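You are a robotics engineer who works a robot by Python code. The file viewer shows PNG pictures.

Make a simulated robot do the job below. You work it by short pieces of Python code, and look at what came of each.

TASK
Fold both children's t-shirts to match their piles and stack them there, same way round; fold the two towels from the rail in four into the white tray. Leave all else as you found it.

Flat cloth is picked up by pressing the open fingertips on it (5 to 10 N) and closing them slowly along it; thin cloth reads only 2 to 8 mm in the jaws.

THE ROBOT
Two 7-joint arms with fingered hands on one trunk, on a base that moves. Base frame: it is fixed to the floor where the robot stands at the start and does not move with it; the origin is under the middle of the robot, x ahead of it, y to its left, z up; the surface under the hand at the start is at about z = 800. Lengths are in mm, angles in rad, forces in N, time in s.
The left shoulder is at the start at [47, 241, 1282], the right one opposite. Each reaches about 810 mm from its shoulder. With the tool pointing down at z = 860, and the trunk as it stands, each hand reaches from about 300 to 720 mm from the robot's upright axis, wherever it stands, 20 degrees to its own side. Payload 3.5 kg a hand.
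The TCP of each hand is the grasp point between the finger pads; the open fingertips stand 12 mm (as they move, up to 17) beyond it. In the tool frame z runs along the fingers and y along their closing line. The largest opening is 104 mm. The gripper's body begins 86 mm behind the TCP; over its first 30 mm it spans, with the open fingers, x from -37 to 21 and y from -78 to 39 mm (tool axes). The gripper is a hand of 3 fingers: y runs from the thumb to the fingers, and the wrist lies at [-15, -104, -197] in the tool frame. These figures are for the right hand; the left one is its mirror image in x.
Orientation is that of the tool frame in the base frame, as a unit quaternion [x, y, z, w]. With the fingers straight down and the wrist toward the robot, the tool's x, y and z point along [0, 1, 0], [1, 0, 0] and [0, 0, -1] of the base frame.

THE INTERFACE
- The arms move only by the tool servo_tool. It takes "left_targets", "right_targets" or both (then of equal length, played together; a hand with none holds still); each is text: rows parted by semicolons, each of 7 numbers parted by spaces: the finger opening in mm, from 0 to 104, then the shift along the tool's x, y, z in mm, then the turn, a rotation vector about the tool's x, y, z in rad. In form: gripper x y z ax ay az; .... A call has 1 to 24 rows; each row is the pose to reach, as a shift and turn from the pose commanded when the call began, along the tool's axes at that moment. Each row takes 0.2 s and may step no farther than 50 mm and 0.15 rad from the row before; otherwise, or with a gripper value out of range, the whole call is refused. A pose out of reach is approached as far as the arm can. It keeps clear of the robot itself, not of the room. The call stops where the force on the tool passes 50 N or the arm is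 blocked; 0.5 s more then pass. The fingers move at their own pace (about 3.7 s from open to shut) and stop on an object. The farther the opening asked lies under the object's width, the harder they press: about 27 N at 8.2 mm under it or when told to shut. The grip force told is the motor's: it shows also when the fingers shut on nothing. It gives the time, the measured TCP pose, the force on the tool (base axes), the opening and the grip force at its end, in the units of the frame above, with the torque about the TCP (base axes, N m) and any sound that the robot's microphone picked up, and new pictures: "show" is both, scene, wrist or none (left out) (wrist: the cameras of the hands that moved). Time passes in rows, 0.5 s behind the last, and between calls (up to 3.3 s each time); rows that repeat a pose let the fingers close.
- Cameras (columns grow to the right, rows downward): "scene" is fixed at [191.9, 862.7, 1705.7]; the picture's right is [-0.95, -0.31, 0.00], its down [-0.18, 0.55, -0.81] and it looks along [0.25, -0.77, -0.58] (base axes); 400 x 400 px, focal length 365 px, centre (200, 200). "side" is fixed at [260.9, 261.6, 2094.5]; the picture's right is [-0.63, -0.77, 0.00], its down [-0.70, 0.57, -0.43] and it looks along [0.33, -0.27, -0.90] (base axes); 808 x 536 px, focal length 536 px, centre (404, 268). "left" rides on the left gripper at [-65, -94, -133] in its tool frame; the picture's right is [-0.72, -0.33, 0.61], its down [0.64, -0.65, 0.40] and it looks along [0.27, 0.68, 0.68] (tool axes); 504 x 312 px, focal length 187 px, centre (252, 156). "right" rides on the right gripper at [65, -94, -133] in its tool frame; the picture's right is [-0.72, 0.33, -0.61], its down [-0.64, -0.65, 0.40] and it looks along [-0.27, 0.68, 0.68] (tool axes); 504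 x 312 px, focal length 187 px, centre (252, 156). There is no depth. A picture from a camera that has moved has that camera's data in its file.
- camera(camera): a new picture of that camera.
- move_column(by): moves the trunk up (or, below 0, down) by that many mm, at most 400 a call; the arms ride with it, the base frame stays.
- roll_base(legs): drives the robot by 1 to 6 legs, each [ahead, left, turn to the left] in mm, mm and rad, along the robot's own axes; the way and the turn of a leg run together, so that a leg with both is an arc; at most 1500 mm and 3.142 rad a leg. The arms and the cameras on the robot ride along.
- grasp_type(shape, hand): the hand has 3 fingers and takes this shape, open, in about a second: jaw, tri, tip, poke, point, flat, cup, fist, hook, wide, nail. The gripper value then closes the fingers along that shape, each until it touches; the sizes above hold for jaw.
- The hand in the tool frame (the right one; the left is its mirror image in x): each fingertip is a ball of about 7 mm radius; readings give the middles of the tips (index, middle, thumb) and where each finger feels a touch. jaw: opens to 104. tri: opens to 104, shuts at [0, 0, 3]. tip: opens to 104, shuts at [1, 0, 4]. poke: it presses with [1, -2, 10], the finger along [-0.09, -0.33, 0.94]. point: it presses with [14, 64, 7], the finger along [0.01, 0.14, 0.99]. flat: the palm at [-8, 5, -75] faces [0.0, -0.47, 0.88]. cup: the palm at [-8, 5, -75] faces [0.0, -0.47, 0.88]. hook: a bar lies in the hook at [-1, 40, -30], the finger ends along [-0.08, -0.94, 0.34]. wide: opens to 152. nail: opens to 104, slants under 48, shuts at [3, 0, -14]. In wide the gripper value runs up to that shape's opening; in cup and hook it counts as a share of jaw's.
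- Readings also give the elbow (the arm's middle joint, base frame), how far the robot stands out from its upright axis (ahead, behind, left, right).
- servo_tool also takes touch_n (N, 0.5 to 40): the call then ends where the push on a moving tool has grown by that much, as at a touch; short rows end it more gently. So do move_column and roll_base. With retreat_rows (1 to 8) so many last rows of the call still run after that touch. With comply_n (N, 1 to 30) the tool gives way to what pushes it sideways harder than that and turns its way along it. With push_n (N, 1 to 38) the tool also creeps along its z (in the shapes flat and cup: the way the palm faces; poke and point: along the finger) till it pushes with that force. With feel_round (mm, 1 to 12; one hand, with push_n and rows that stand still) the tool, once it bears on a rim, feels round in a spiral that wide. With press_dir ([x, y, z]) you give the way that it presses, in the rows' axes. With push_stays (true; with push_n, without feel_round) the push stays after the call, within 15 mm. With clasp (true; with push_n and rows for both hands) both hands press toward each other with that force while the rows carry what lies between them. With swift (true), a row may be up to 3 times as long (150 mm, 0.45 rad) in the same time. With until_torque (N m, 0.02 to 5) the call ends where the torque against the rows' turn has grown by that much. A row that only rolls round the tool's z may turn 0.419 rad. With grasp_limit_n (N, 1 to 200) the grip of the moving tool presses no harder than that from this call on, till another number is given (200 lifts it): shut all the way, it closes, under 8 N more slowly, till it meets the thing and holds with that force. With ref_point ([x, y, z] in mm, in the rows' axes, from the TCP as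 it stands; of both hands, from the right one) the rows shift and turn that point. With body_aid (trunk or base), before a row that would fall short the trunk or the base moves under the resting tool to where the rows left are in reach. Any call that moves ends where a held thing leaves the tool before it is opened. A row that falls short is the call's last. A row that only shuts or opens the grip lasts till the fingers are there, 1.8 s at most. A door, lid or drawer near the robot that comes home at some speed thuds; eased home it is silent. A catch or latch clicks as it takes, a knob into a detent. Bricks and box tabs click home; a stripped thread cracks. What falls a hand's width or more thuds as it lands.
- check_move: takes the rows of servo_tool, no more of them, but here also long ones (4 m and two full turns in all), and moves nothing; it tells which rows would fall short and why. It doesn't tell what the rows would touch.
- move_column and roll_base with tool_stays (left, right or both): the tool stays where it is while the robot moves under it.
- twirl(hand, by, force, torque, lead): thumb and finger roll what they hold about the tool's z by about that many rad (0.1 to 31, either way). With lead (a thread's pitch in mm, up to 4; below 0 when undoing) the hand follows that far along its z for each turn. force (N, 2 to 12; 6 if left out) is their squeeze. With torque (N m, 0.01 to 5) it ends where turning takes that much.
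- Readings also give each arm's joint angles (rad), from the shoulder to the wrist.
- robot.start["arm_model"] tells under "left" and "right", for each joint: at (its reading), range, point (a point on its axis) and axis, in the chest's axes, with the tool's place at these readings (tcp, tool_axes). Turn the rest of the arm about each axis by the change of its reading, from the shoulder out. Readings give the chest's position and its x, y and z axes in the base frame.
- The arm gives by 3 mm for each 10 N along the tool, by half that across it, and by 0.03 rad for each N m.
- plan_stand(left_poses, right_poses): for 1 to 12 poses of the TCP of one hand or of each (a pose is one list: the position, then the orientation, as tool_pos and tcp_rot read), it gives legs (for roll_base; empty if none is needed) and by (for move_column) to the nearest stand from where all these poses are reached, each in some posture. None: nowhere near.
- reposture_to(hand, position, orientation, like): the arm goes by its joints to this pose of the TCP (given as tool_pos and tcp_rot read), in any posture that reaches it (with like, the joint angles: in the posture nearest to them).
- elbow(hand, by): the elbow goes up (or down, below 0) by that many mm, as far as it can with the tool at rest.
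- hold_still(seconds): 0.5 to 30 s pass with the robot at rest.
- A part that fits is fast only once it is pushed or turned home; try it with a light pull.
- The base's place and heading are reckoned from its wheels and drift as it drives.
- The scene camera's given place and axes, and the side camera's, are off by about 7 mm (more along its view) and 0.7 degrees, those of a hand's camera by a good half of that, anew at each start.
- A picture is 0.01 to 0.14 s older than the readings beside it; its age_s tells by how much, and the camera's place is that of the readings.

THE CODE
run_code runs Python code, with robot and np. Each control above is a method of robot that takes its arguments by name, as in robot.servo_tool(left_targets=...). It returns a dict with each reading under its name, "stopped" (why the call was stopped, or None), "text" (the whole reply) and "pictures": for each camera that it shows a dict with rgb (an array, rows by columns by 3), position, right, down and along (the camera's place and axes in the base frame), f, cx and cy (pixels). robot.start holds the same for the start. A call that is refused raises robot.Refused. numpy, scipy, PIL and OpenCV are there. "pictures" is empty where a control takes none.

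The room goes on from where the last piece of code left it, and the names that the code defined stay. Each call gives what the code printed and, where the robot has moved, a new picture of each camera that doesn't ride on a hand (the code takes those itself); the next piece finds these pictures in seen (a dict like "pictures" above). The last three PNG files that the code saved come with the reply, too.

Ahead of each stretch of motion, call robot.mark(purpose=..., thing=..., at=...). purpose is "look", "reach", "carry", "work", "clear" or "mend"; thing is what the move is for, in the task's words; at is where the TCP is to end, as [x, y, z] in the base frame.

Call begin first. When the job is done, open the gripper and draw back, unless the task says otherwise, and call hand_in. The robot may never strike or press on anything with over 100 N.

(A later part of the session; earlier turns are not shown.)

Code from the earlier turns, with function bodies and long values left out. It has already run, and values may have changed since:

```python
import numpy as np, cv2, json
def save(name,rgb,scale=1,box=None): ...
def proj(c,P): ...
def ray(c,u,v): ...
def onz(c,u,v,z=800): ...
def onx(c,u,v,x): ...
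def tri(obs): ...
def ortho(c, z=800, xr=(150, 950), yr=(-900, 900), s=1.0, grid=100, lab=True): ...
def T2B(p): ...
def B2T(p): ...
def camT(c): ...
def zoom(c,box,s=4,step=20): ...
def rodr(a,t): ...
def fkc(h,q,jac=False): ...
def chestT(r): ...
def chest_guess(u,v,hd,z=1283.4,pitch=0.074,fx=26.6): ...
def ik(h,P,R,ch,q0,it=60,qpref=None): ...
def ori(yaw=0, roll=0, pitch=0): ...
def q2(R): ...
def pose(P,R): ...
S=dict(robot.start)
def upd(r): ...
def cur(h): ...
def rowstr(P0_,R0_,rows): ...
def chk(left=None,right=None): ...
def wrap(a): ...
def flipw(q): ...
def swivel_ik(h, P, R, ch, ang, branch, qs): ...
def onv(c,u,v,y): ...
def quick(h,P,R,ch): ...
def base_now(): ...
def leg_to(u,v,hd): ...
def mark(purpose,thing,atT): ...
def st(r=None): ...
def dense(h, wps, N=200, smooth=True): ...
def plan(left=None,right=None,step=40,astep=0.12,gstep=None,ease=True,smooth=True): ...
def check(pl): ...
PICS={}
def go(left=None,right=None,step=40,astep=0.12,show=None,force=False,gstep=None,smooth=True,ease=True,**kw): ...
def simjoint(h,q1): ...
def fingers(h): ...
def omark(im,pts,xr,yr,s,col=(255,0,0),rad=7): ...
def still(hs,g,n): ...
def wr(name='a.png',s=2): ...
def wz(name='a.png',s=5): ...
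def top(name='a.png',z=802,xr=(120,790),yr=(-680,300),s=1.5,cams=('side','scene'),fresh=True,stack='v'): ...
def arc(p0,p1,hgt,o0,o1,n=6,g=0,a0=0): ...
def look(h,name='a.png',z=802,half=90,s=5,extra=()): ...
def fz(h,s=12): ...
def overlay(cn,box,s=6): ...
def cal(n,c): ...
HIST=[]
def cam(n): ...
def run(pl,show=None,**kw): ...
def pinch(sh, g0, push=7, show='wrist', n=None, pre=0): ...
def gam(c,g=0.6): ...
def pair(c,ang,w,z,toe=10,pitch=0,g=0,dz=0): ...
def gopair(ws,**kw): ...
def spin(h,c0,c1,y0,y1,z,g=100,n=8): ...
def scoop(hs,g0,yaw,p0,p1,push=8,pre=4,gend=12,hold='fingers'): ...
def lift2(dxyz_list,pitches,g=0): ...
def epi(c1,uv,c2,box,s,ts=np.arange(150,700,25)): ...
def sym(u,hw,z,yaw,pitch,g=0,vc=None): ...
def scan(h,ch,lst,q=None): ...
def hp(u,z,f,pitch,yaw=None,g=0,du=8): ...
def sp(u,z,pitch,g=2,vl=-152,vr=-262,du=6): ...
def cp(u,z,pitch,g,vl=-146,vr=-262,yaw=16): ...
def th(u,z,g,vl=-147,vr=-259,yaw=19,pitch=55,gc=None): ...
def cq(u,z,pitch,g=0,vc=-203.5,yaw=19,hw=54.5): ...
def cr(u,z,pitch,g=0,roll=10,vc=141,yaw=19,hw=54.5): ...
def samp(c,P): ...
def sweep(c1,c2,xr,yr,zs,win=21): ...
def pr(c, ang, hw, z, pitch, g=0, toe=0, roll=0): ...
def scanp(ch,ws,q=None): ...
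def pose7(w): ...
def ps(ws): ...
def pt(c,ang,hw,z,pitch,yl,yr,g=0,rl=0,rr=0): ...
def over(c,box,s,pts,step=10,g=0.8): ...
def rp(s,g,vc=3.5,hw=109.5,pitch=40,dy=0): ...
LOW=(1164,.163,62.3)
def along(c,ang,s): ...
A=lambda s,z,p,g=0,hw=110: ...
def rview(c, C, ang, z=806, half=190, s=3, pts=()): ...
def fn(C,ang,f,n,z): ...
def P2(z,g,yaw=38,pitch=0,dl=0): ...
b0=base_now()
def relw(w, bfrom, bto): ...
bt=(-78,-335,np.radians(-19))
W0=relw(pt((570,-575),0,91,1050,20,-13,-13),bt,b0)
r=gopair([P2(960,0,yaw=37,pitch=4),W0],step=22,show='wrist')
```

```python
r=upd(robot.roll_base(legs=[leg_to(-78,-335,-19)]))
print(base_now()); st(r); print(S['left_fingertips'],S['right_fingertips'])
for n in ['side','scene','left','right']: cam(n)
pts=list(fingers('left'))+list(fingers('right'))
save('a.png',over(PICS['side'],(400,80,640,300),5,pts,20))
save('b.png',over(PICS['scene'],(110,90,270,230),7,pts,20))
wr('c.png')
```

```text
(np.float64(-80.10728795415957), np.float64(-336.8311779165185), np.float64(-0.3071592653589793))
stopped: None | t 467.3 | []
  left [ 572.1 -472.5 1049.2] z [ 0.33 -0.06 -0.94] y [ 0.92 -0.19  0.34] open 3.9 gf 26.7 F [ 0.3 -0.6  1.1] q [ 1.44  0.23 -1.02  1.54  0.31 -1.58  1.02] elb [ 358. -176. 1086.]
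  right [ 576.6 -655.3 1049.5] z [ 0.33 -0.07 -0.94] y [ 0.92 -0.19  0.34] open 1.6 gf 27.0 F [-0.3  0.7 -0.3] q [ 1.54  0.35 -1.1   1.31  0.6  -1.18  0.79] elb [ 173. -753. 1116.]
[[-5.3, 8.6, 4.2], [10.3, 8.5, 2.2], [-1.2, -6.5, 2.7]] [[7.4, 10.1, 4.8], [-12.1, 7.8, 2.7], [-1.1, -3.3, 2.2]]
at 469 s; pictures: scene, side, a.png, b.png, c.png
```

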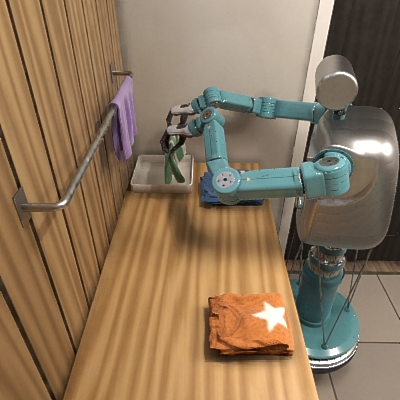

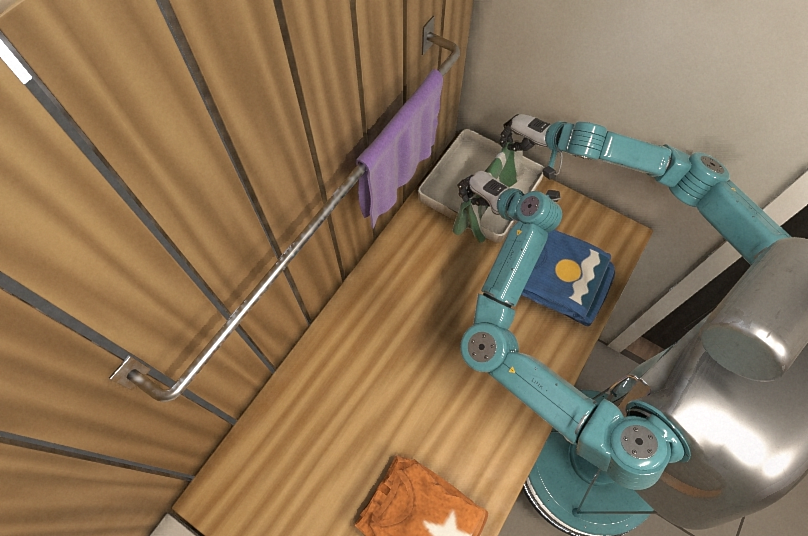

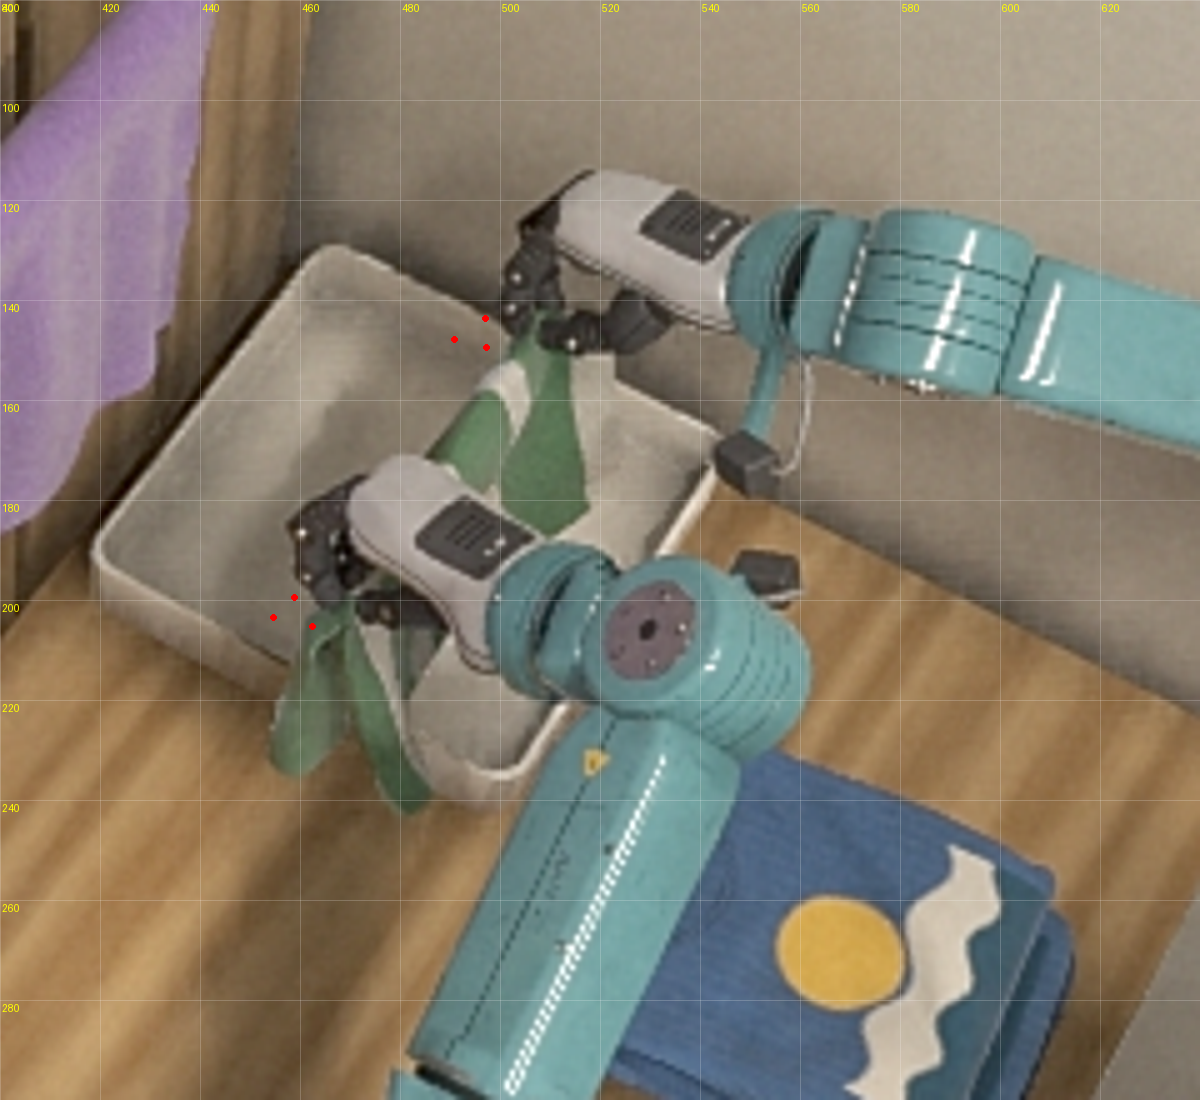

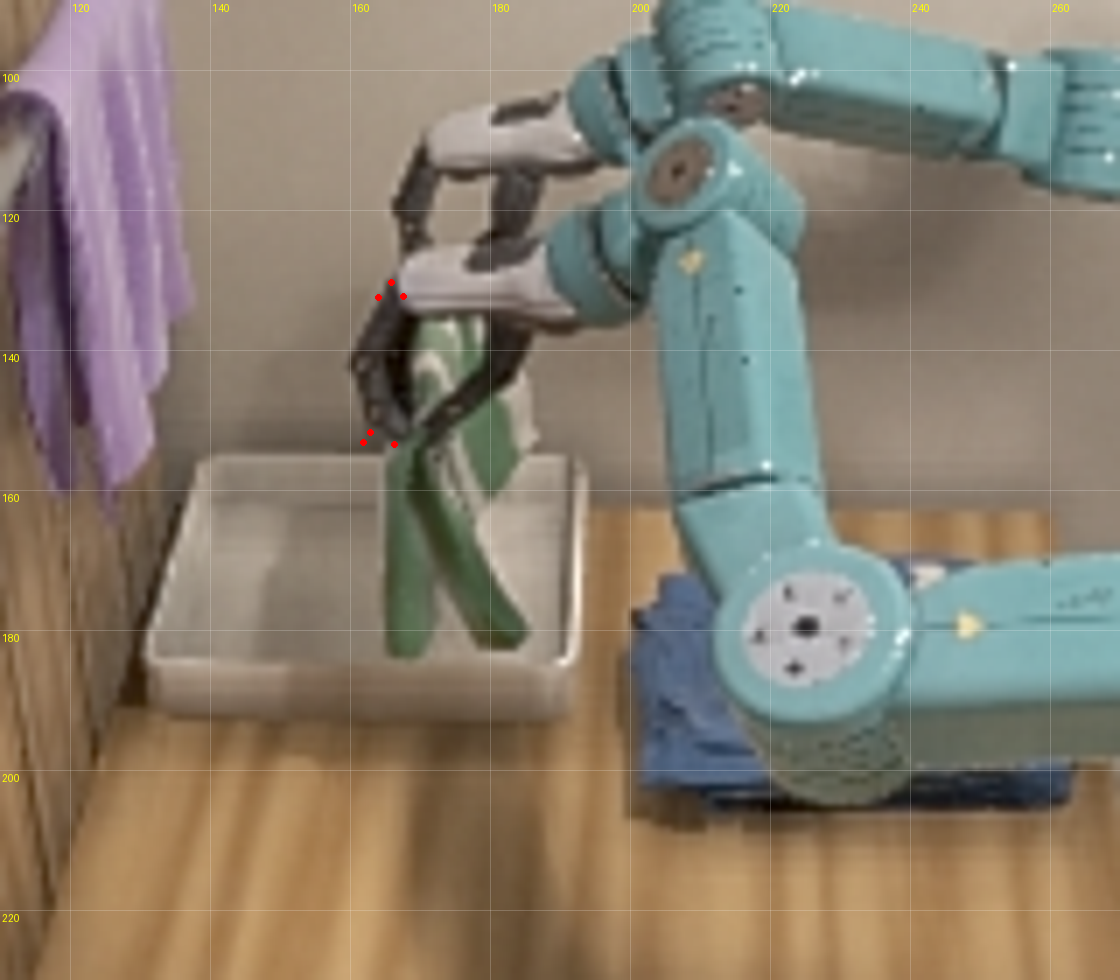

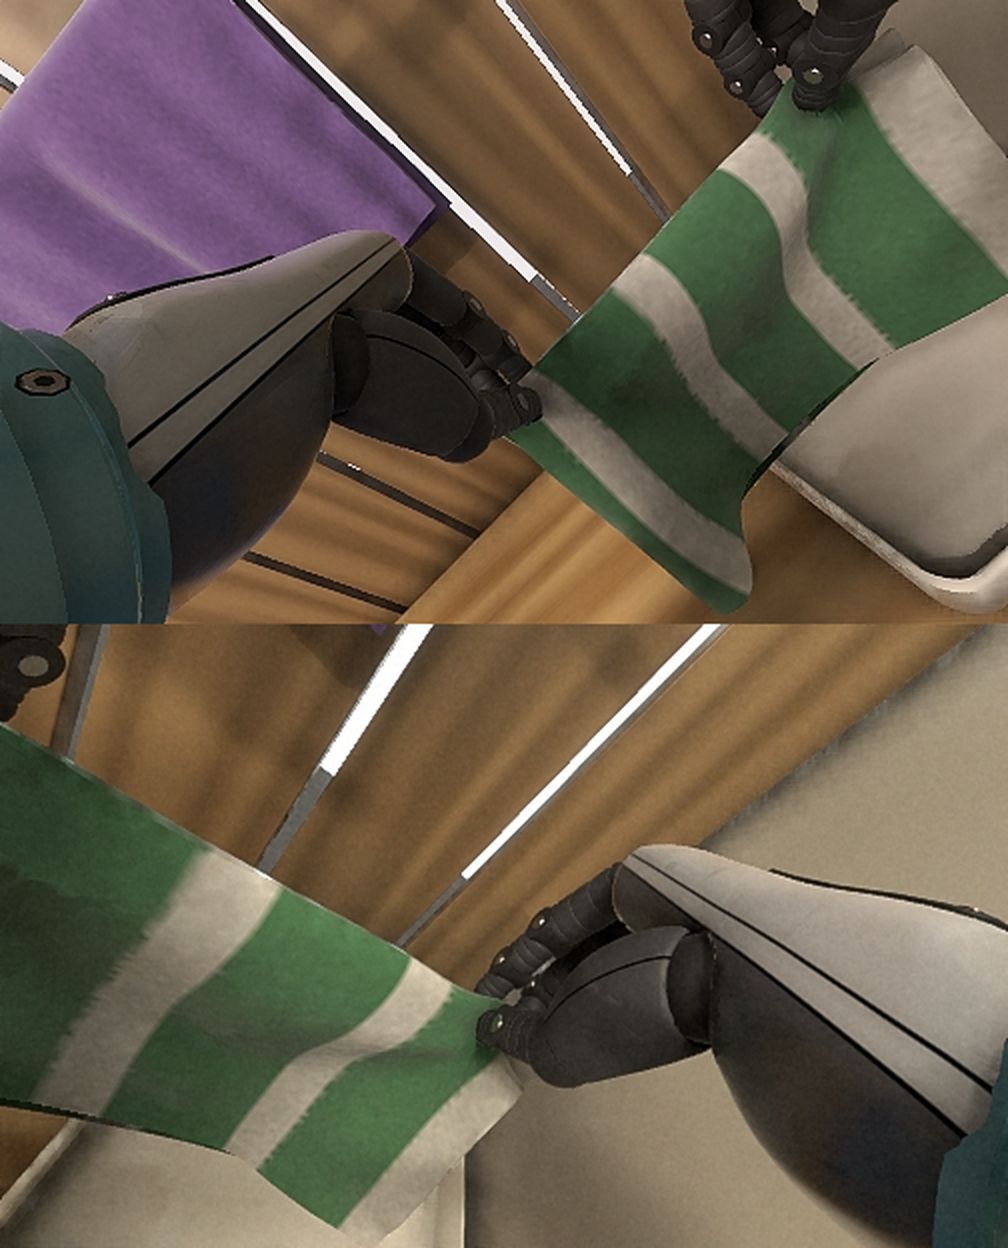

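```python
L,Rr,sd,sc=PICS['left'],PICS['right'],PICS['side'],PICS['scene']
for h,px in(('left',(467.5,200)),('right',(506.5,144.5))):
    f=fingers(h); m=(f[0]+f[1]+2*f[2])/4; t=onz(sd,*px,m[2]); print(h,m.round(1),t.round(1),(m-t).round(1))
print('scene',onv(sc,167.5,152,-488))
e=B2T(S['right_elbow']); print('elbow',e.round(),onz(sd,711,165,e[2]+50), 'L',B2T(S['left_elbow']).round(),onz(sd,481,347,B2T(S['left_elbow'])[2]+50))
# tray from the first side picture (empty) and the hand cameras
old=[p for n,t,p in HIST if n=='side' and 400<t<408][-1]
a=ortho(old,z=842,xr=(440,790),yr=(-880,-530),s=2,grid=50)
b=ortho(L,z=842,xr=(440,790),yr=(-880,-530),s=2,grid=50)
c=ortho(Rr,z=842,xr=(440,790),yr=(-880,-530),s=2,grid=50)
olds=[p for n,t,p in HIST if n=='scene' and 400<t<408][-1]
d=ortho(olds,z=842,xr=(440,790),yr=(-880,-530),s=2,grid=50)
save('a.png',np.vstack([np.hstack([a,d]),np.hstack([b,c])]))
```

```text
left [ 574.1 -472.3 1046.8] [ 563.4 -490.  1046.8] [10.7 17.8  0. ]
right [ 579.9 -657.7 1047.7] [ 561.9 -680.4 1047.7] [18.  22.7  0. ]
scene [ 563.77 -488.   1042.61]
elbow [ 173. -753. 1116.] [ 144.82 -769.83 1166.  ] L [ 358. -176. 1086.] [ 363.45 -166.14 1136.  ]
at 469 s; pictures: a.png
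```

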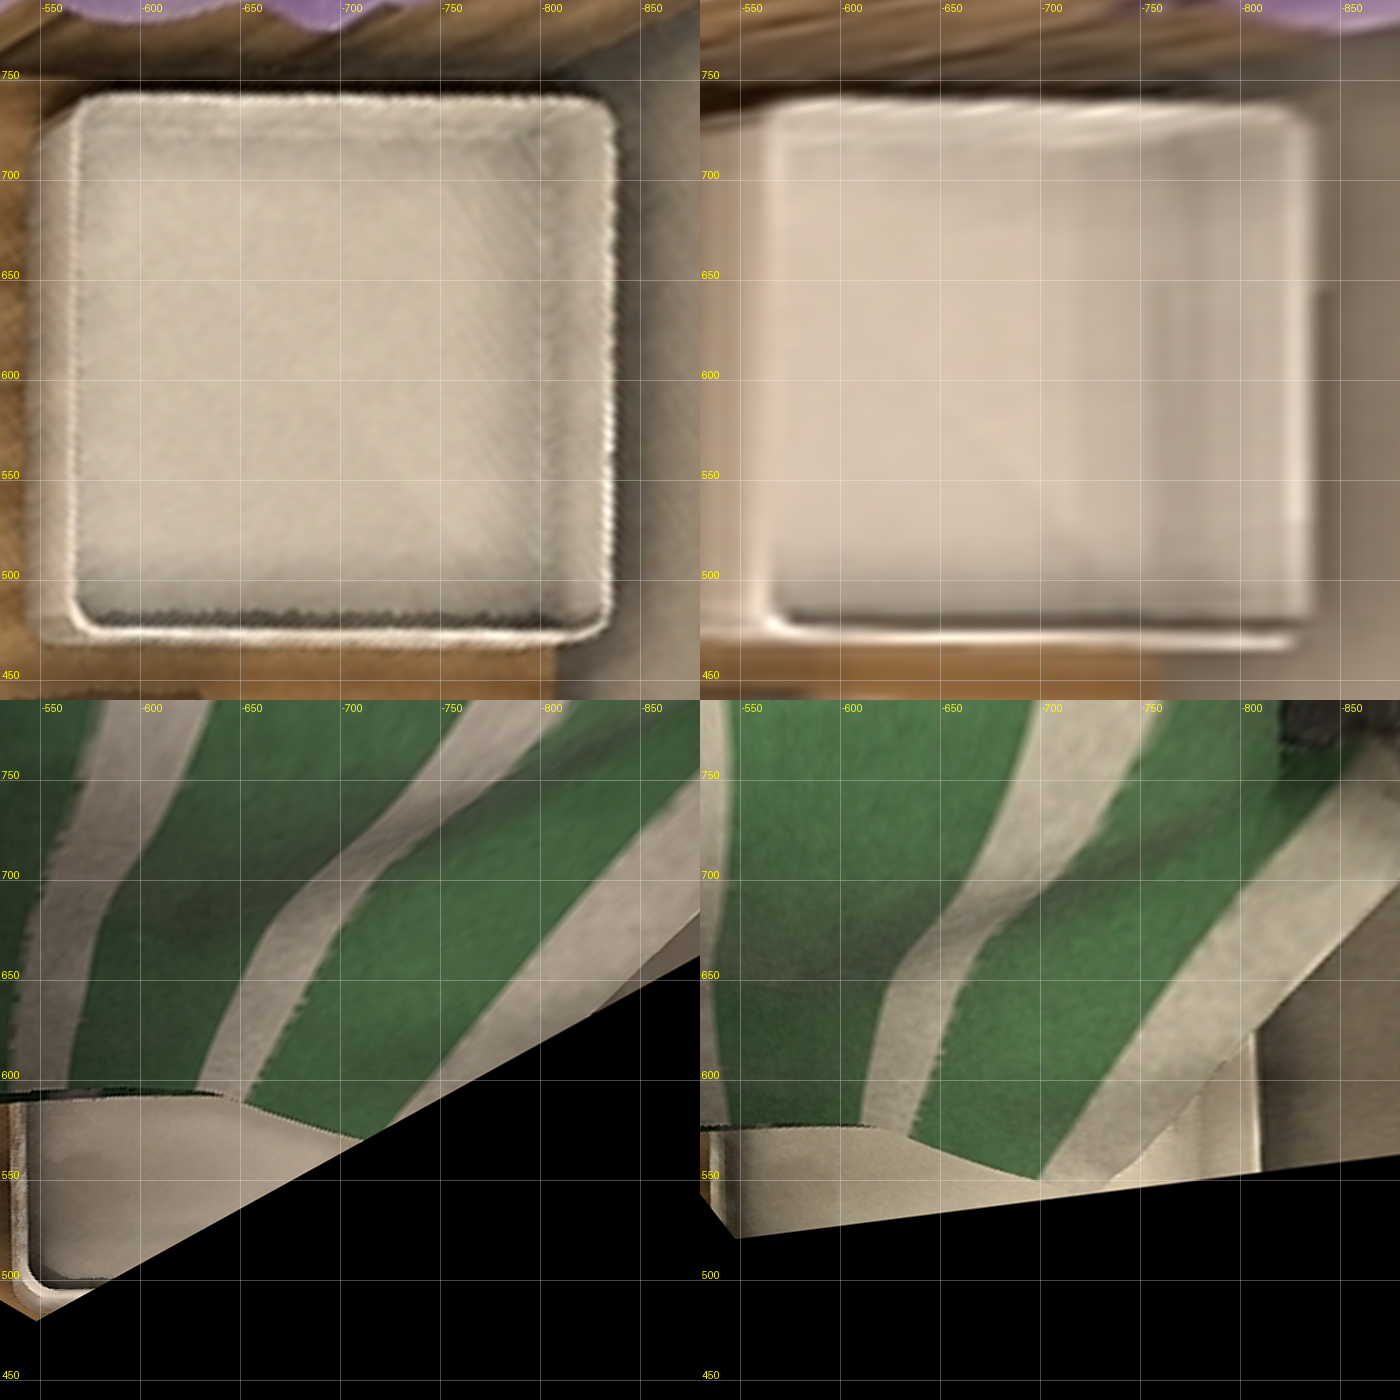

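```python
qL=np.array(S['left_joint angles']);qR=np.array(S['right_joint angles'])
for px in[(297,247),(298,200),(305,255),(310,262)]: print(px,onv(sc,*px,-340))
ch=chestT(S); print(ch[0].round(1)); bn=base_now()
def TW(vc=-673,ang=2):
    return [pt((535,vc),ang,91,1010,5,-18,-24),pt((530,vc),ang,91,965,2,-20,-28),pt((575,vc),ang,91,915,12,-22,-24),pt((610,vc),ang,91,872,22,-24,-18),pt((634,vc),ang,91,842,28,-25,-14)]
print('now');scanp(ch,TW())
for du,dz in[(0,60),(20,40),(30,0)]:
    print(du,dz);scanp(chest_guess(bn[0]+du,bn[1],bn[2],1164-dz,.163+dz*.00074,62.3+dz*.3),TW())
```

```text
(297, 247) [  43.27 -340.    687.9 ]
(298, 200) [  76.95 -340.    922.59]
(305, 255) [   3.05 -340.    643.23]
(310, 262) [ -24.91 -340.    602.83]
[ -24.  -353.1 1163. ]
now
   l [ 532. -582. 1010.] [ 1.64 -0.08 -1.24  1.01  0.68 -1.41  1.02] err 0.0 0.0 elb [ 336. -270. 1141.] wr [ 421. -530. 1197.] d 535
   r [ 538. -764. 1010.] [ 1.58  0.47 -1.13  1.14  0.81 -1.28  0.72] err 0.0 0.0 elb [ 155. -780. 1130.] wr [ 421. -728. 1197.] d 520
   l [ 527. -582.  965.] [ 1.62 -0.07 -1.36  0.99  0.78 -1.32  1.03] err 0.0 0.0 elb [ 337. -266. 1132.] wr [ 427. -530. 1158.] d 538
   r [ 533. -764.  965.] [ 1.55  0.45 -1.19  1.1   0.8  -1.26  0.81] err 0.0 0.0 elb [ 156. -776. 1117.] wr [ 428. -725. 1158.] d 524
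   l [ 572. -582.  915.] [ 1.5  -0.04 -1.39  0.94  0.54 -1.07  1.07] err 0.0 0.0 elb [ 334. -257. 1093.] wr [ 445. -514. 1086.] d 544
   r [ 578. -764.  915.] [ 1.43  0.37 -1.2   0.96  0.61 -0.96  0.82] err 0.0 0.0 elb [ 164. -755. 1084.] wr [ 441. -719. 1086.] d 541
   l [ 607. -582.  872.] [ 1.36 -0.05 -1.37  0.82  0.24 -0.82  1.16] err 0.0 0.0 elb [ 322. -257. 1055.] wr [ 457. -499. 1016.] d 555
   r [ 613. -764.  872.] [ 1.34  0.28 -1.17  0.75  0.44 -0.6   0.81] err 0.0 0.0 elb [ 169. -729. 1055.] wr [ 446. -725. 1016.] d 561
   l [ 631. -582.  842.] [ 1.29 -0.14 -1.32  0.56 -0.02 -0.58  1.28] err 0.0 0.0 elb [ 304. -277. 1039.] wr [ 470. -490.  967.] d 573
   r [ 637. -764.  842.] [ 1.36  0.05 -1.19  0.2   0.68 -0.16  0.49] err 1.5 0.001 elb [ 198. -664. 1060.] wr [ 453. -733.  967.] d 583
0 60
   l [ 532. -582. 1010.] [ 1.82 -0.05 -1.26  1.1   0.81 -1.51  1.06] err 0.0 0.0 elb [ 361. -268. 1120.] wr [ 421. -530. 1197.] d 524
   r [ 538. -764. 1010.] [ 1.74  0.51 -1.15  1.24  0.9  -1.4   0.75] err 0.0 0.0 elb [ 168. -799. 1102.] wr [ 421. -728. 1197.] d 506
   l [ 527. -582.  965.] [ 1.82 -0.02 -1.41  1.12  0.93 -1.41  1.1 ] err 0.0 0.0 elb [ 364. -260. 1116.] wr [ 427. -530. 1158.] d 522
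   r [ 533. -764.  965.] [ 1.73  0.52 -1.27  1.24  0.92 -1.37  0.86] err 0.0 0.0 elb [ 166. -800. 1094.] wr [ 428. -725. 1158.] d 506
   l [ 572. -582.  915.] [ 1.68  0.04 -1.45  1.14  0.67 -1.21  1.14] err 0.0 0.0 elb [ 370. -245. 1072.] wr [ 445. -514. 1086.] d 519
   r [ 578. -764.  915.] [ 1.59  0.48 -1.27  1.18  0.7  -1.1   0.89] err 0.0 0.0 elb [ 172. -789. 1056.] wr [ 441. -719. 1086.] d 514
   l [ 607. -582.  872.] [ 1.51  0.06 -1.41  1.11  0.35 -1.02  1.19] err 0.0 0.0 elb [ 364. -235. 1023.] wr [ 457. -499. 1016.] d 523
   r [ 613. -764.  872.] [ 1.45  0.44 -1.23  1.08  0.48 -0.81  0.89] err 0.0 0.0 elb [ 171. -777. 1017.] wr [ 446. -725. 1016.] d 527
   l [ 631. -582.  842.] [ 1.39  0.04 -1.34  1.    0.11 -0.86  1.22] err 0.0 0.0 elb [ 353. -237.  991.] wr [ 470. -490.  967.] d 536
   r [ 637. -764.  842.] [ 1.37  0.36 -1.17  0.91  0.35 -0.56  0.88] err 0.0 0.0 elb [ 177. -757.  994.] wr [ 454. -734.  967.] d 546
20 40
   l [ 532. -582. 1010.] [ 1.77 -0.03 -1.29  1.19  0.79 -1.53  1.12] err 0.0 0.0 elb [ 377. -262. 1129.] wr [ 421. -530. 1197.] d 513
   r [ 538. -764. 1010.] [ 1.68  0.57 -1.16  1.35  0.88 -1.4   0.8 ] err 0.0 0.0 elb [ 169. -811. 1109.] wr [ 421. -728. 1197.] d 490
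   l [ 527. -582.  965.] [ 1.77 -0.01 -1.44  1.19  0.91 -1.41  1.17] err 0.0 0.0 elb [ 380. -256. 1126.] wr [ 427. -530. 1158.] d 512
   r [ 533. -764.  965.] [ 1.66  0.58 -1.27  1.34  0.9  -1.36  0.91] err 0.0 0.0 elb [ 168. -811. 1102.] wr [ 428. -725. 1158.] d 490
   l [ 572. -582.  915.] [ 1.62  0.04 -1.47  1.2   0.62 -1.23  1.2 ] err 0.0 0.0 elb [ 383. -241. 1080.] wr [ 445. -514. 1086.] d 512
   r [ 578. -764.  915.] [ 1.53  0.53 -1.27  1.27  0.67 -1.1   0.93] err 0.0 0.0 elb [ 174. -799. 1064.] wr [ 441. -719. 1086.] d 502
   l [ 607. -582.  872.] [ 1.45  0.07 -1.42  1.15  0.29 -1.04  1.23] err 0.0 0.0 elb [ 375. -232. 1029.] wr [ 457. -499. 1016.] d 518
   r [ 613. -764.  872.] [ 1.38  0.48 -1.23  1.16  0.43 -0.8   0.94] err 0.0 0.0 elb [ 173. -784. 1025.] wr [ 446. -725. 1016.] d 517
   l [ 631. -582.  842.] [ 1.32  0.04 -1.35  1.03  0.05 -0.88  1.27] err 0.0 0.0 elb [ 361. -234.  997.] wr [ 470. -490.  967.] d 533
   r [ 637. -764.  842.] [ 1.3   0.4  -1.17  0.98  0.28 -0.56  0.94] err 0.0 0.0 elb [ 178. -764. 1001.] wr [ 454. -734.  967.] d 539
30 0
   l [ 532. -582. 1010.] [ 1.64 -0.04 -1.29  1.19  0.7  -1.49  1.14] err 0.0 0.0 elb [ 375. -260. 1140.] wr [ 421. -530. 1197.] d 512
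   r [ 538. -764. 1010.] [ 1.56  0.59 -1.15  1.36  0.82 -1.34  0.81] err 0.0 0.0 elb [ 163. -809. 1126.] wr [ 421. -728. 1197.] d 487
   l [ 527. -582.  965.] [ 1.63 -0.02 -1.42  1.18  0.8  -1.39  1.17] err 0.0 0.0 elb [ 376. -256. 1135.] wr [ 427. -530. 1158.] d 514
   r [ 533. -764.  965.] [ 1.53  0.58 -1.24  1.34  0.82 -1.31  0.91] err 0.0 0.0 elb [ 163. -807. 1116.] wr [ 428. -725. 1158.] d 491
   l [ 572. -582.  915.] [ 1.49  0.02 -1.44  1.14  0.52 -1.18  1.19] err 0.0 0.0 elb [ 374. -244. 1092.] wr [ 445. -514. 1086.] d 519
   r [ 578. -764.  915.] [ 1.4   0.51 -1.24  1.22  0.59 -1.04  0.93] err 0.0 0.0 elb [ 170. -789. 1080.] wr [ 441. -719. 1086.] d 508
   l [ 607. -582.  872.] [ 1.33  0.02 -1.4   1.05  0.19 -0.96  1.24] err 0.0 0.0 elb [ 361. -238. 1046.] wr [ 457. -499. 1016.] d 531
   r [ 613. -764.  872.] [ 1.27  0.44 -1.19  1.06  0.36 -0.72  0.95] err 0.0 0.0 elb [ 171. -769. 1044.] wr [ 446. -725. 1016.] d 529
   l [ 631. -582.  842.] [ 1.23 -0.02 -1.33  0.88 -0.06 -0.77  1.31] err 0.0 0.0 elb [ 344. -246. 1021.] wr [ 470. -490.  967.] d 549
   r [ 637. -764.  842.] [ 1.21  0.34 -1.14  0.83  0.2  -0.44  0.96] err 0.0 0.0 elb [ 181. -742. 1025.] wr [ 454. -734.  967.] d 554
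at 469 s; pictures: none, as the robot has not moved
```

```python
print('far half left corner',onz(sd,458,232,905),'near',onz(sd,482,241,915),'pinch true 563,-490')
def T1(u,z,p,yl,yr,ro,g=0,vc=-673,ang=2,hw=91): return pt((u,vc),ang,hw,z,p,yl,yr,g=g,rl=ro,rr=ro)
q=scanp(ch,[T1(560,1060,5,-16,-20,-9)])
dz=70
q=scanp(chest_guess(bn[0],bn[1],bn[2],1164-dz,.163+dz*.00074,62.3+dz*.3),[T1(560,990,5,-16,-20,-9),T1(552,955,-2,-16,-20,-12),T1(578,935,3,-16,-19,-12),T1(618,895,13,-18,-17,-10),T1(648,865,20,-20,-15,-8),T1(670,843,26,-21,-14,-6)],q)
```

```text
far half left corner [ 568.05 -481.93  905.  ] near [ 502.45 -486.39  915.  ] pinch true 563,-490
   l [ 557. -582. 1060.] [ 1.7  -0.06 -1.14  0.93  0.75 -1.35  0.99] err 0.0 0.0 elb [ 340. -263. 1162.] wr [ 452. -506. 1243.] d 545
   r [ 563. -764. 1060.] [ 1.74  0.29 -1.18  0.84  0.82 -1.3   0.49] err 0.0 0.0 elb [ 186. -737. 1173.] wr [ 454. -709. 1247.] d 553
   l [ 557. -582.  990.] [ 1.8   0.03 -1.29  1.12  0.87 -1.37  1.14] err 0.0 0.0 elb [ 373. -247. 1103.] wr [ 452. -506. 1173.] d 522
   r [ 563. -764.  990.] [ 1.79  0.4  -1.24  1.07  0.85 -1.36  0.61] err 0.0 0.0 elb [ 193. -772. 1101.] wr [ 454. -709. 1177.] d 528
   l [ 549. -582.  955.] [ 1.78  0.05 -1.34  1.07  1.02 -1.3   1.12] err 0.0 0.0 elb [ 375. -243. 1095.] wr [ 471. -501. 1148.] d 528
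   r [ 555. -764.  955.] [ 1.8   0.34 -1.32  0.95  0.92 -1.39  0.56] err 0.0 0.0 elb [ 203. -756. 1100.] wr [ 473. -705. 1155.] d 542
   l [ 575. -582.  935.] [ 1.74  0.06 -1.37  1.05  0.92 -1.2   1.15] err 0.0 0.0 elb [ 376. -241. 1082.] wr [ 480. -498. 1119.] d 530
   r [ 581. -764.  935.] [ 1.74  0.31 -1.32  0.9   0.84 -1.25  0.57] err 0.0 0.0 elb [ 208. -748. 1085.] wr [ 481. -703. 1125.] d 547
   l [ 615. -582.  895.] [ 1.62  0.05 -1.38  1.01  0.65 -1.04  1.18] err 0.0 0.0 elb [ 373. -241. 1046.] wr [ 489. -495. 1059.] d 536
   r [ 621. -764.  895.] [ 1.62  0.28 -1.27  0.85  0.67 -0.98  0.6 ] err 0.0 0.0 elb [ 208. -742. 1049.] wr [ 486. -707. 1064.] d 552
   l [ 645. -582.  865.] [ 1.53  0.02 -1.35  0.9   0.44 -0.89  1.18] err 0.0 0.0 elb [ 364. -248. 1019.] wr [ 501. -492. 1011.] d 547
   r [ 651. -764.  865.] [ 1.54  0.22 -1.21  0.69  0.57 -0.73  0.6 ] err 0.0 0.0 elb [ 213. -723. 1026.] wr [ 493. -715. 1015.] d 565
   l [ 667. -582.  843.] [ 1.46 -0.03 -1.31  0.77  0.23 -0.75  1.22] err 0.0 0.0 elb [ 354. -259. 1000.] wr [ 509. -491.  972.] d 559
   r [ 673. -764.  843.] [ 1.5   0.12 -1.17  0.46  0.5  -0.46  0.59] err 0.0 0.0 elb [ 222. -695. 1015.] wr [ 498. -721.  975.] d 578
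at 469 s; pictures: none, as the robot has not moved
```

```python
mark('carry','green towel',[668,-673,843])
r=gopair([T1(563,1062,4,-18,-24,-10)],step=25,astep=.08)
st(r)
r=upd(robot.move_column(by=-70)); st(r); print(chestT(S)[0].round(1), S['stands out'])
for n in ['side','scene','left','right']: cam(n)
save('a.png',over(PICS['side'],(400,80,640,300),5,[],20))
save('b.png',over(PICS['scene'],(110,90,270,230),7,[],20))
wr('c.png')
```

```text
stopped: None | t 471.6 | []
  left [ 560.6 -582.4 1061.1] z [ 0.02 -0.19 -0.98] y [ 0.95 -0.3   0.07] open 3.7 gf 27.0 F [-0.5 -0.7 -1.1] q [ 1.65 -0.09 -0.98  0.89  0.67 -1.36  0.88] elb [ 337. -269. 1150.]
  right [ 566.3 -764.  1061.5] z [-0.   -0.19 -0.98] y [ 0.91 -0.4   0.07] open 1.6 gf 26.8 F [ 0.1  0.7 -0.5] q [ 1.74  0.21 -1.1   0.73  0.71 -1.34  0.49] elb [ 196. -716. 1175.]
stopped: None | t 473.3 | []
  left [ 558.6 -582.   993.7] z [ 0.01 -0.18 -0.98] y [ 0.95 -0.3   0.07] open 3.5 gf 27.6 F [-0.7 -0.6 -0.7] q [ 1.52 -0.2  -0.59  1.08  0.26 -1.58  0.73] elb [ 342. -297. 1028.]
  right [ 564.8 -764.   994.6] z [-0.01 -0.19 -0.98] y [ 0.92 -0.4   0.07] open 1.6 gf 27.2 F [-0.3 -0.1 -0.5] q [ 1.61  0.18 -0.64  0.98  0.31 -1.57  0.38] elb [ 220. -721. 1052.]
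[  -0.4 -360.7 1093.1] [790.0, 240.0, 300.0, 350.0]
at 475 s; pictures: scene, side, a.png, b.png, c.png
```

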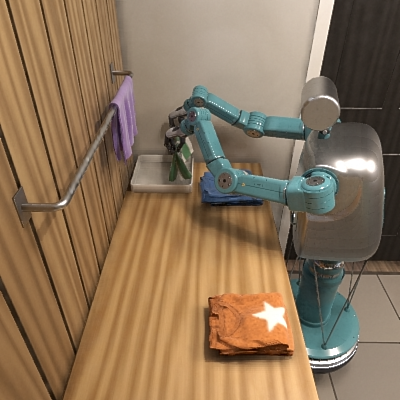

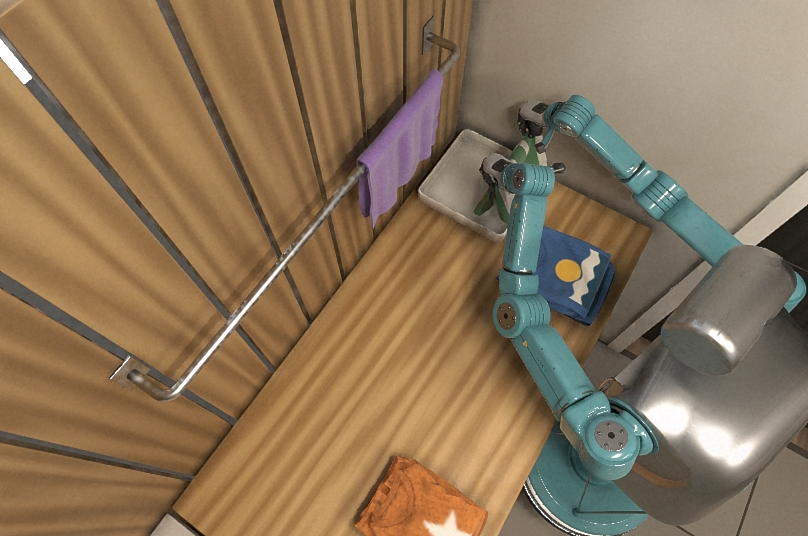

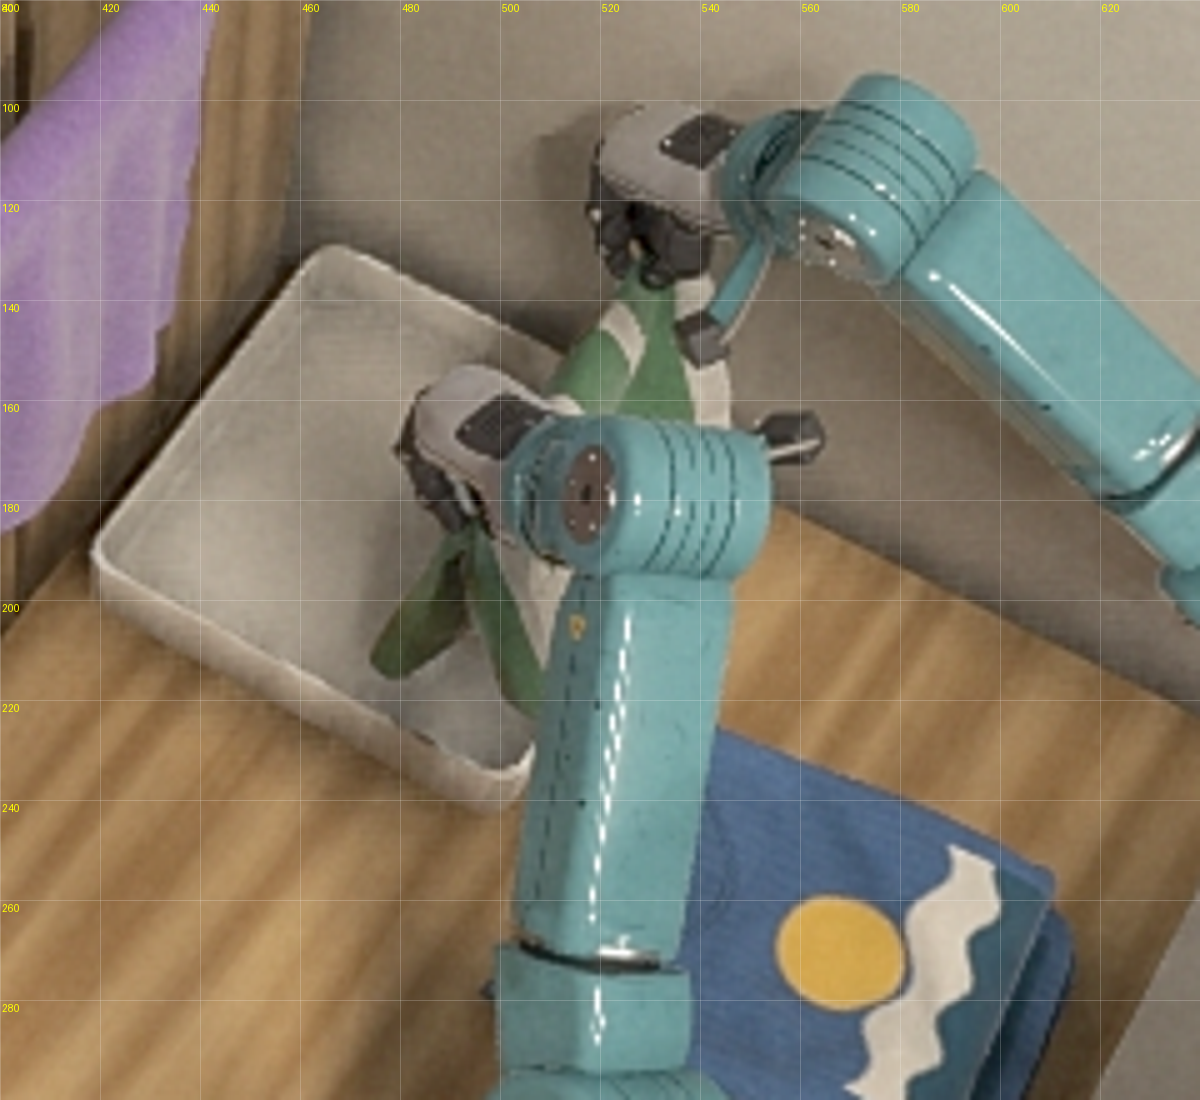

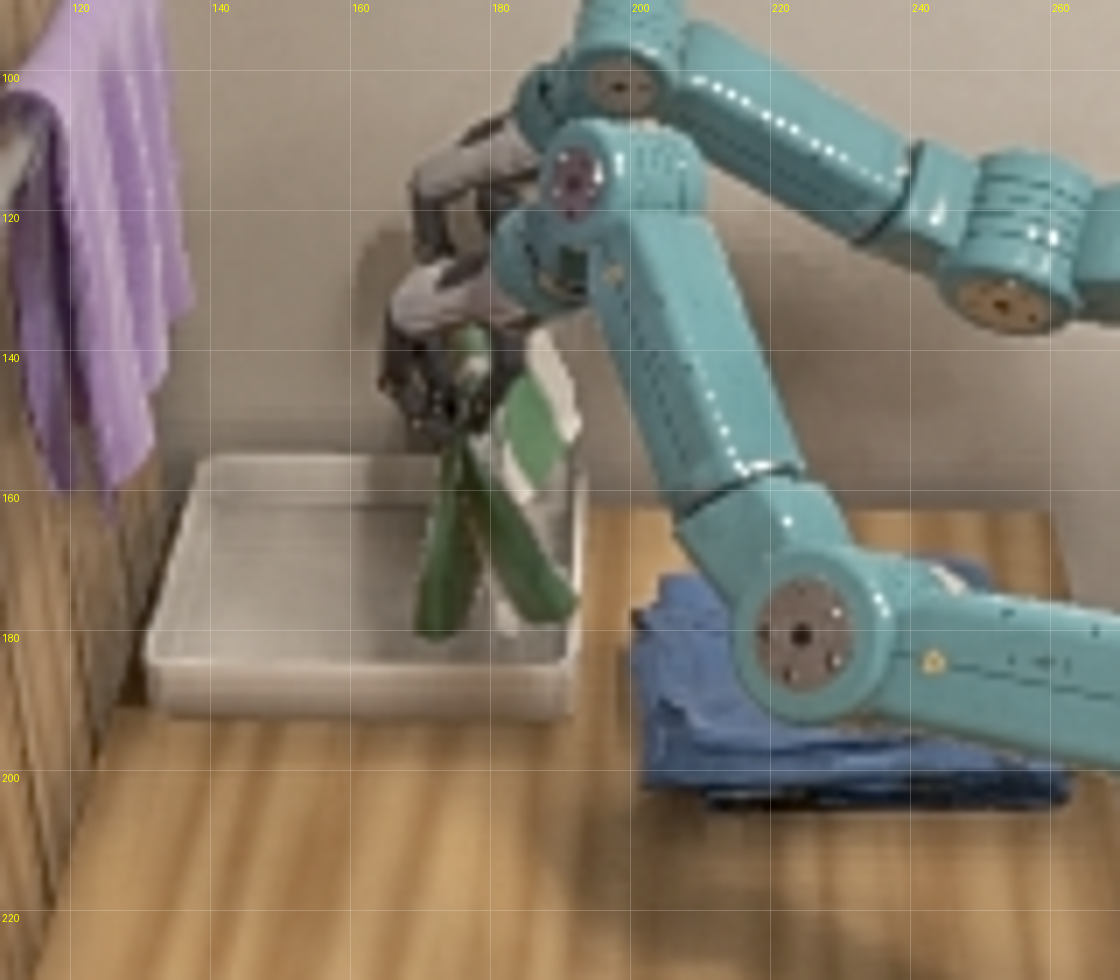

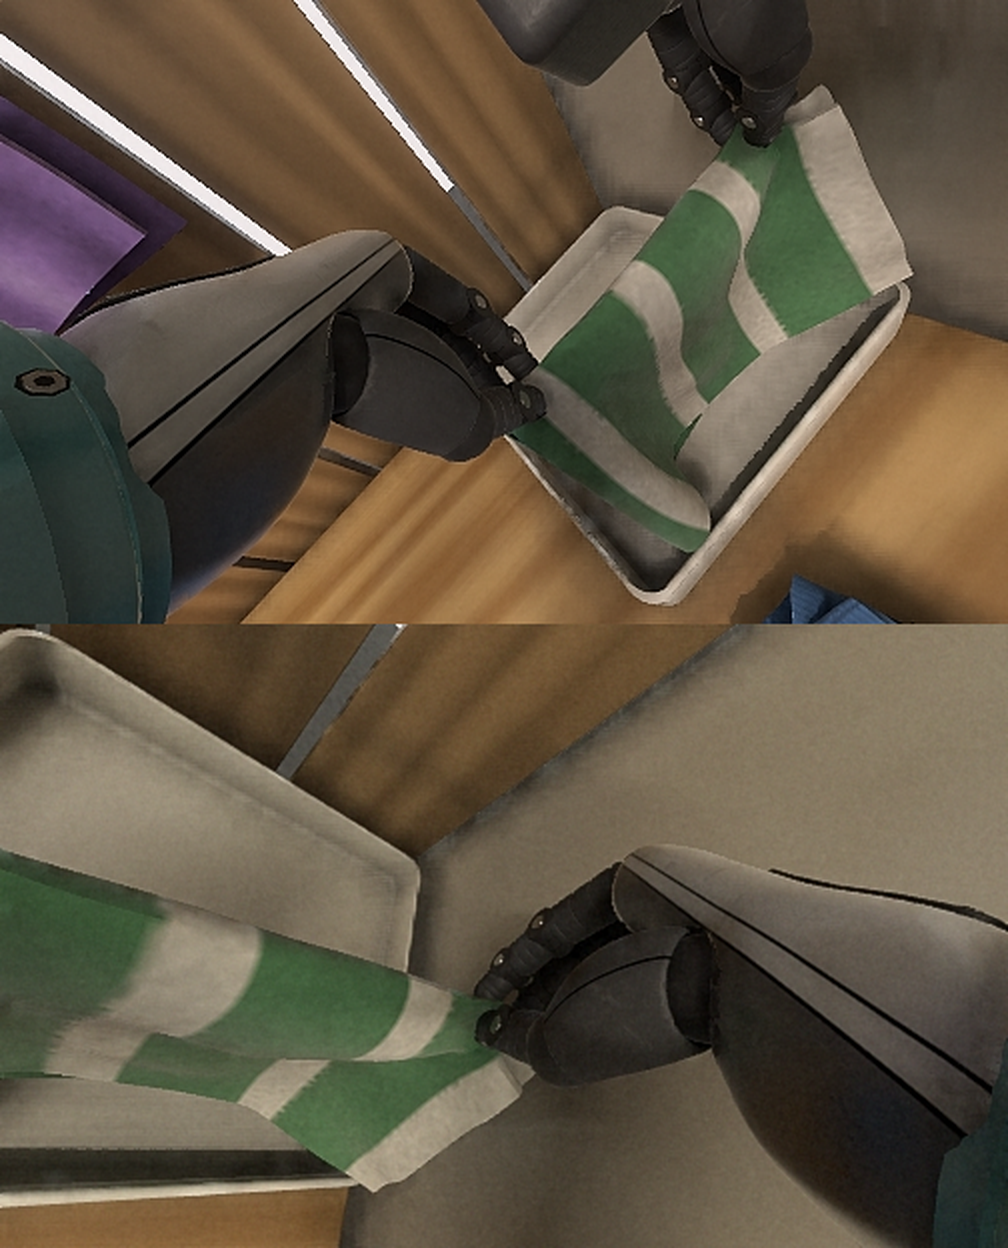

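```python
L,Rr,sd,sc=PICS['left'],PICS['right'],PICS['side'],PICS['scene']
print('near half, right corner',tri([(L,456,136),(Rr,187,284)]))
print('hem stripe inner',tri([(L,436,147),(Rr,173.5,272)]))
print('stripe2 R',tri([(L,393.5,168),(Rr,135,247.5)]),'stripe2 L',tri([(L,381,177),(Rr,119,239.5)]))
print('stripe3 R',tri([(L,354,201),(Rr,59,229)]),'stripe3 L',tri([(L,344,214),(Rr,22,226)]))
print('far half left corner',tri([(sd,477,215),(sc,172,181)]),'pinch',tri([(sd,493,184),(sc,175,152)]))
for px in [(306,103),(455,143),(329,303)]: print(onz(L,*px,842))
for px in [(208,117),(10,3),(170,282),(0,290)]: print(onz(Rr,*px,842))
b=ortho(L,z=842,xr=(440,790),yr=(-880,-500),s=2,grid=50)
c=ortho(Rr,z=842,xr=(440,790),yr=(-880,-500),s=2,grid=50)
save('a.png',np.hstack([b,c]))
```

```text
near half, right corner (array([ 493.7, -771.1,  901.9]), array([0., 0.]))
hem stripe inner (array([ 503.9, -761.5,  887.3]), array([0.2, 0.2]))
stripe2 R (array([ 524.3, -718.8,  881.5]), array([0.2, 0.2])) stripe2 L (array([ 530.9, -705. ,  872.6]), array([0., 0.]))
stripe3 R (array([ 534. , -658. ,  877.6]), array([0.4, 0.4])) stripe3 L (array([ 533.5, -637.3,  875.5]), array([0.3, 0.3]))
far half left corner (array([ 561. , -586. ,  848.9]), array([1.3, 1.3])) pinch (array([ 545.5, -606.9,  980.1]), array([2.4, 2.4]))
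[ 765.21 -803.75  842.  ]
[ 501.05 -807.48  842.  ]
[ 493.32 -546.52  842.  ]
[ 774.41 -794.78  842.  ]
[ 754.84 -530.32  842.  ]
[ 492.06 -784.57  842.  ]
[ 490.98 -645.67  842.  ]
at 475 s; pictures: a.png
```

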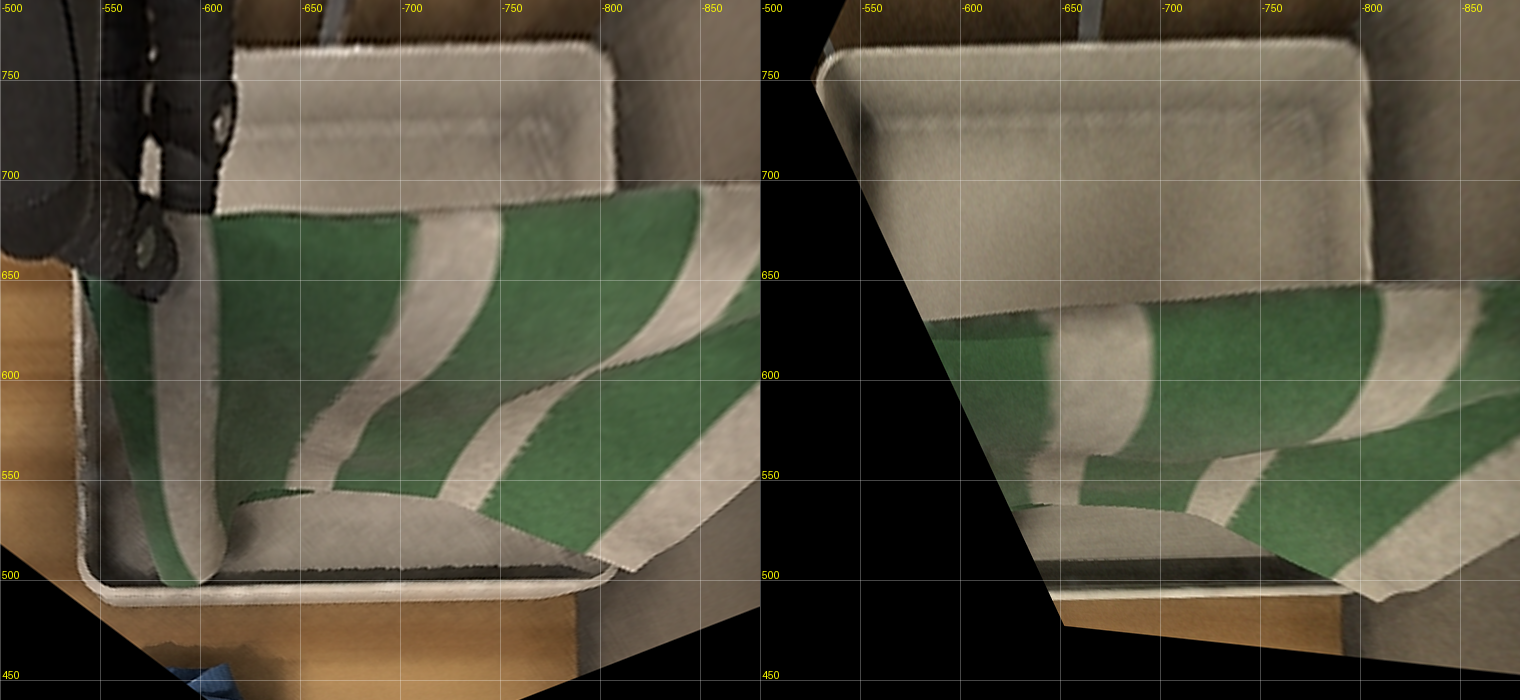

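```python
r=gopair([T1(545,962,0,-18,-24,-10),T1(552,946,0,-18,-23,-10),T1(576,935,4,-17,-21,-10),T1(603,913,9,-17,-19,-9)],step=14,show='wrist')
st(r)
for n in ['side','scene']: cam(n)
save('a.png',np.hstack([over(PICS['side'],(410,100,580,260),4.5,[],20),over(PICS['scene'],(120,110,210,200),8,[],20)]))
wr('c.png')
```

```text
stopped: None | t 477.5 | []
  left [ 601.3 -582.5  911.2] z [ 0.1  -0.19 -0.98] y [ 0.95 -0.26  0.15] open 2.8 gf 26.9 F [-0.7 -0.7 -0.2] q [ 1.57 -0.02 -1.09  1.    0.54 -1.22  1.  ] elb [ 364. -257. 1029.]
  right [ 607.5 -764.1  910.2] z [ 0.1  -0.19 -0.98] y [ 0.94 -0.3   0.16] open 1.6 gf 26.6 F [-0.1  0.3 -0.4] q [ 1.48  0.16 -0.66  0.88  0.29 -1.23  0.35] elb [ 215. -713. 1012.]
at 478 s; pictures: scene, side, a.png, c.png
```

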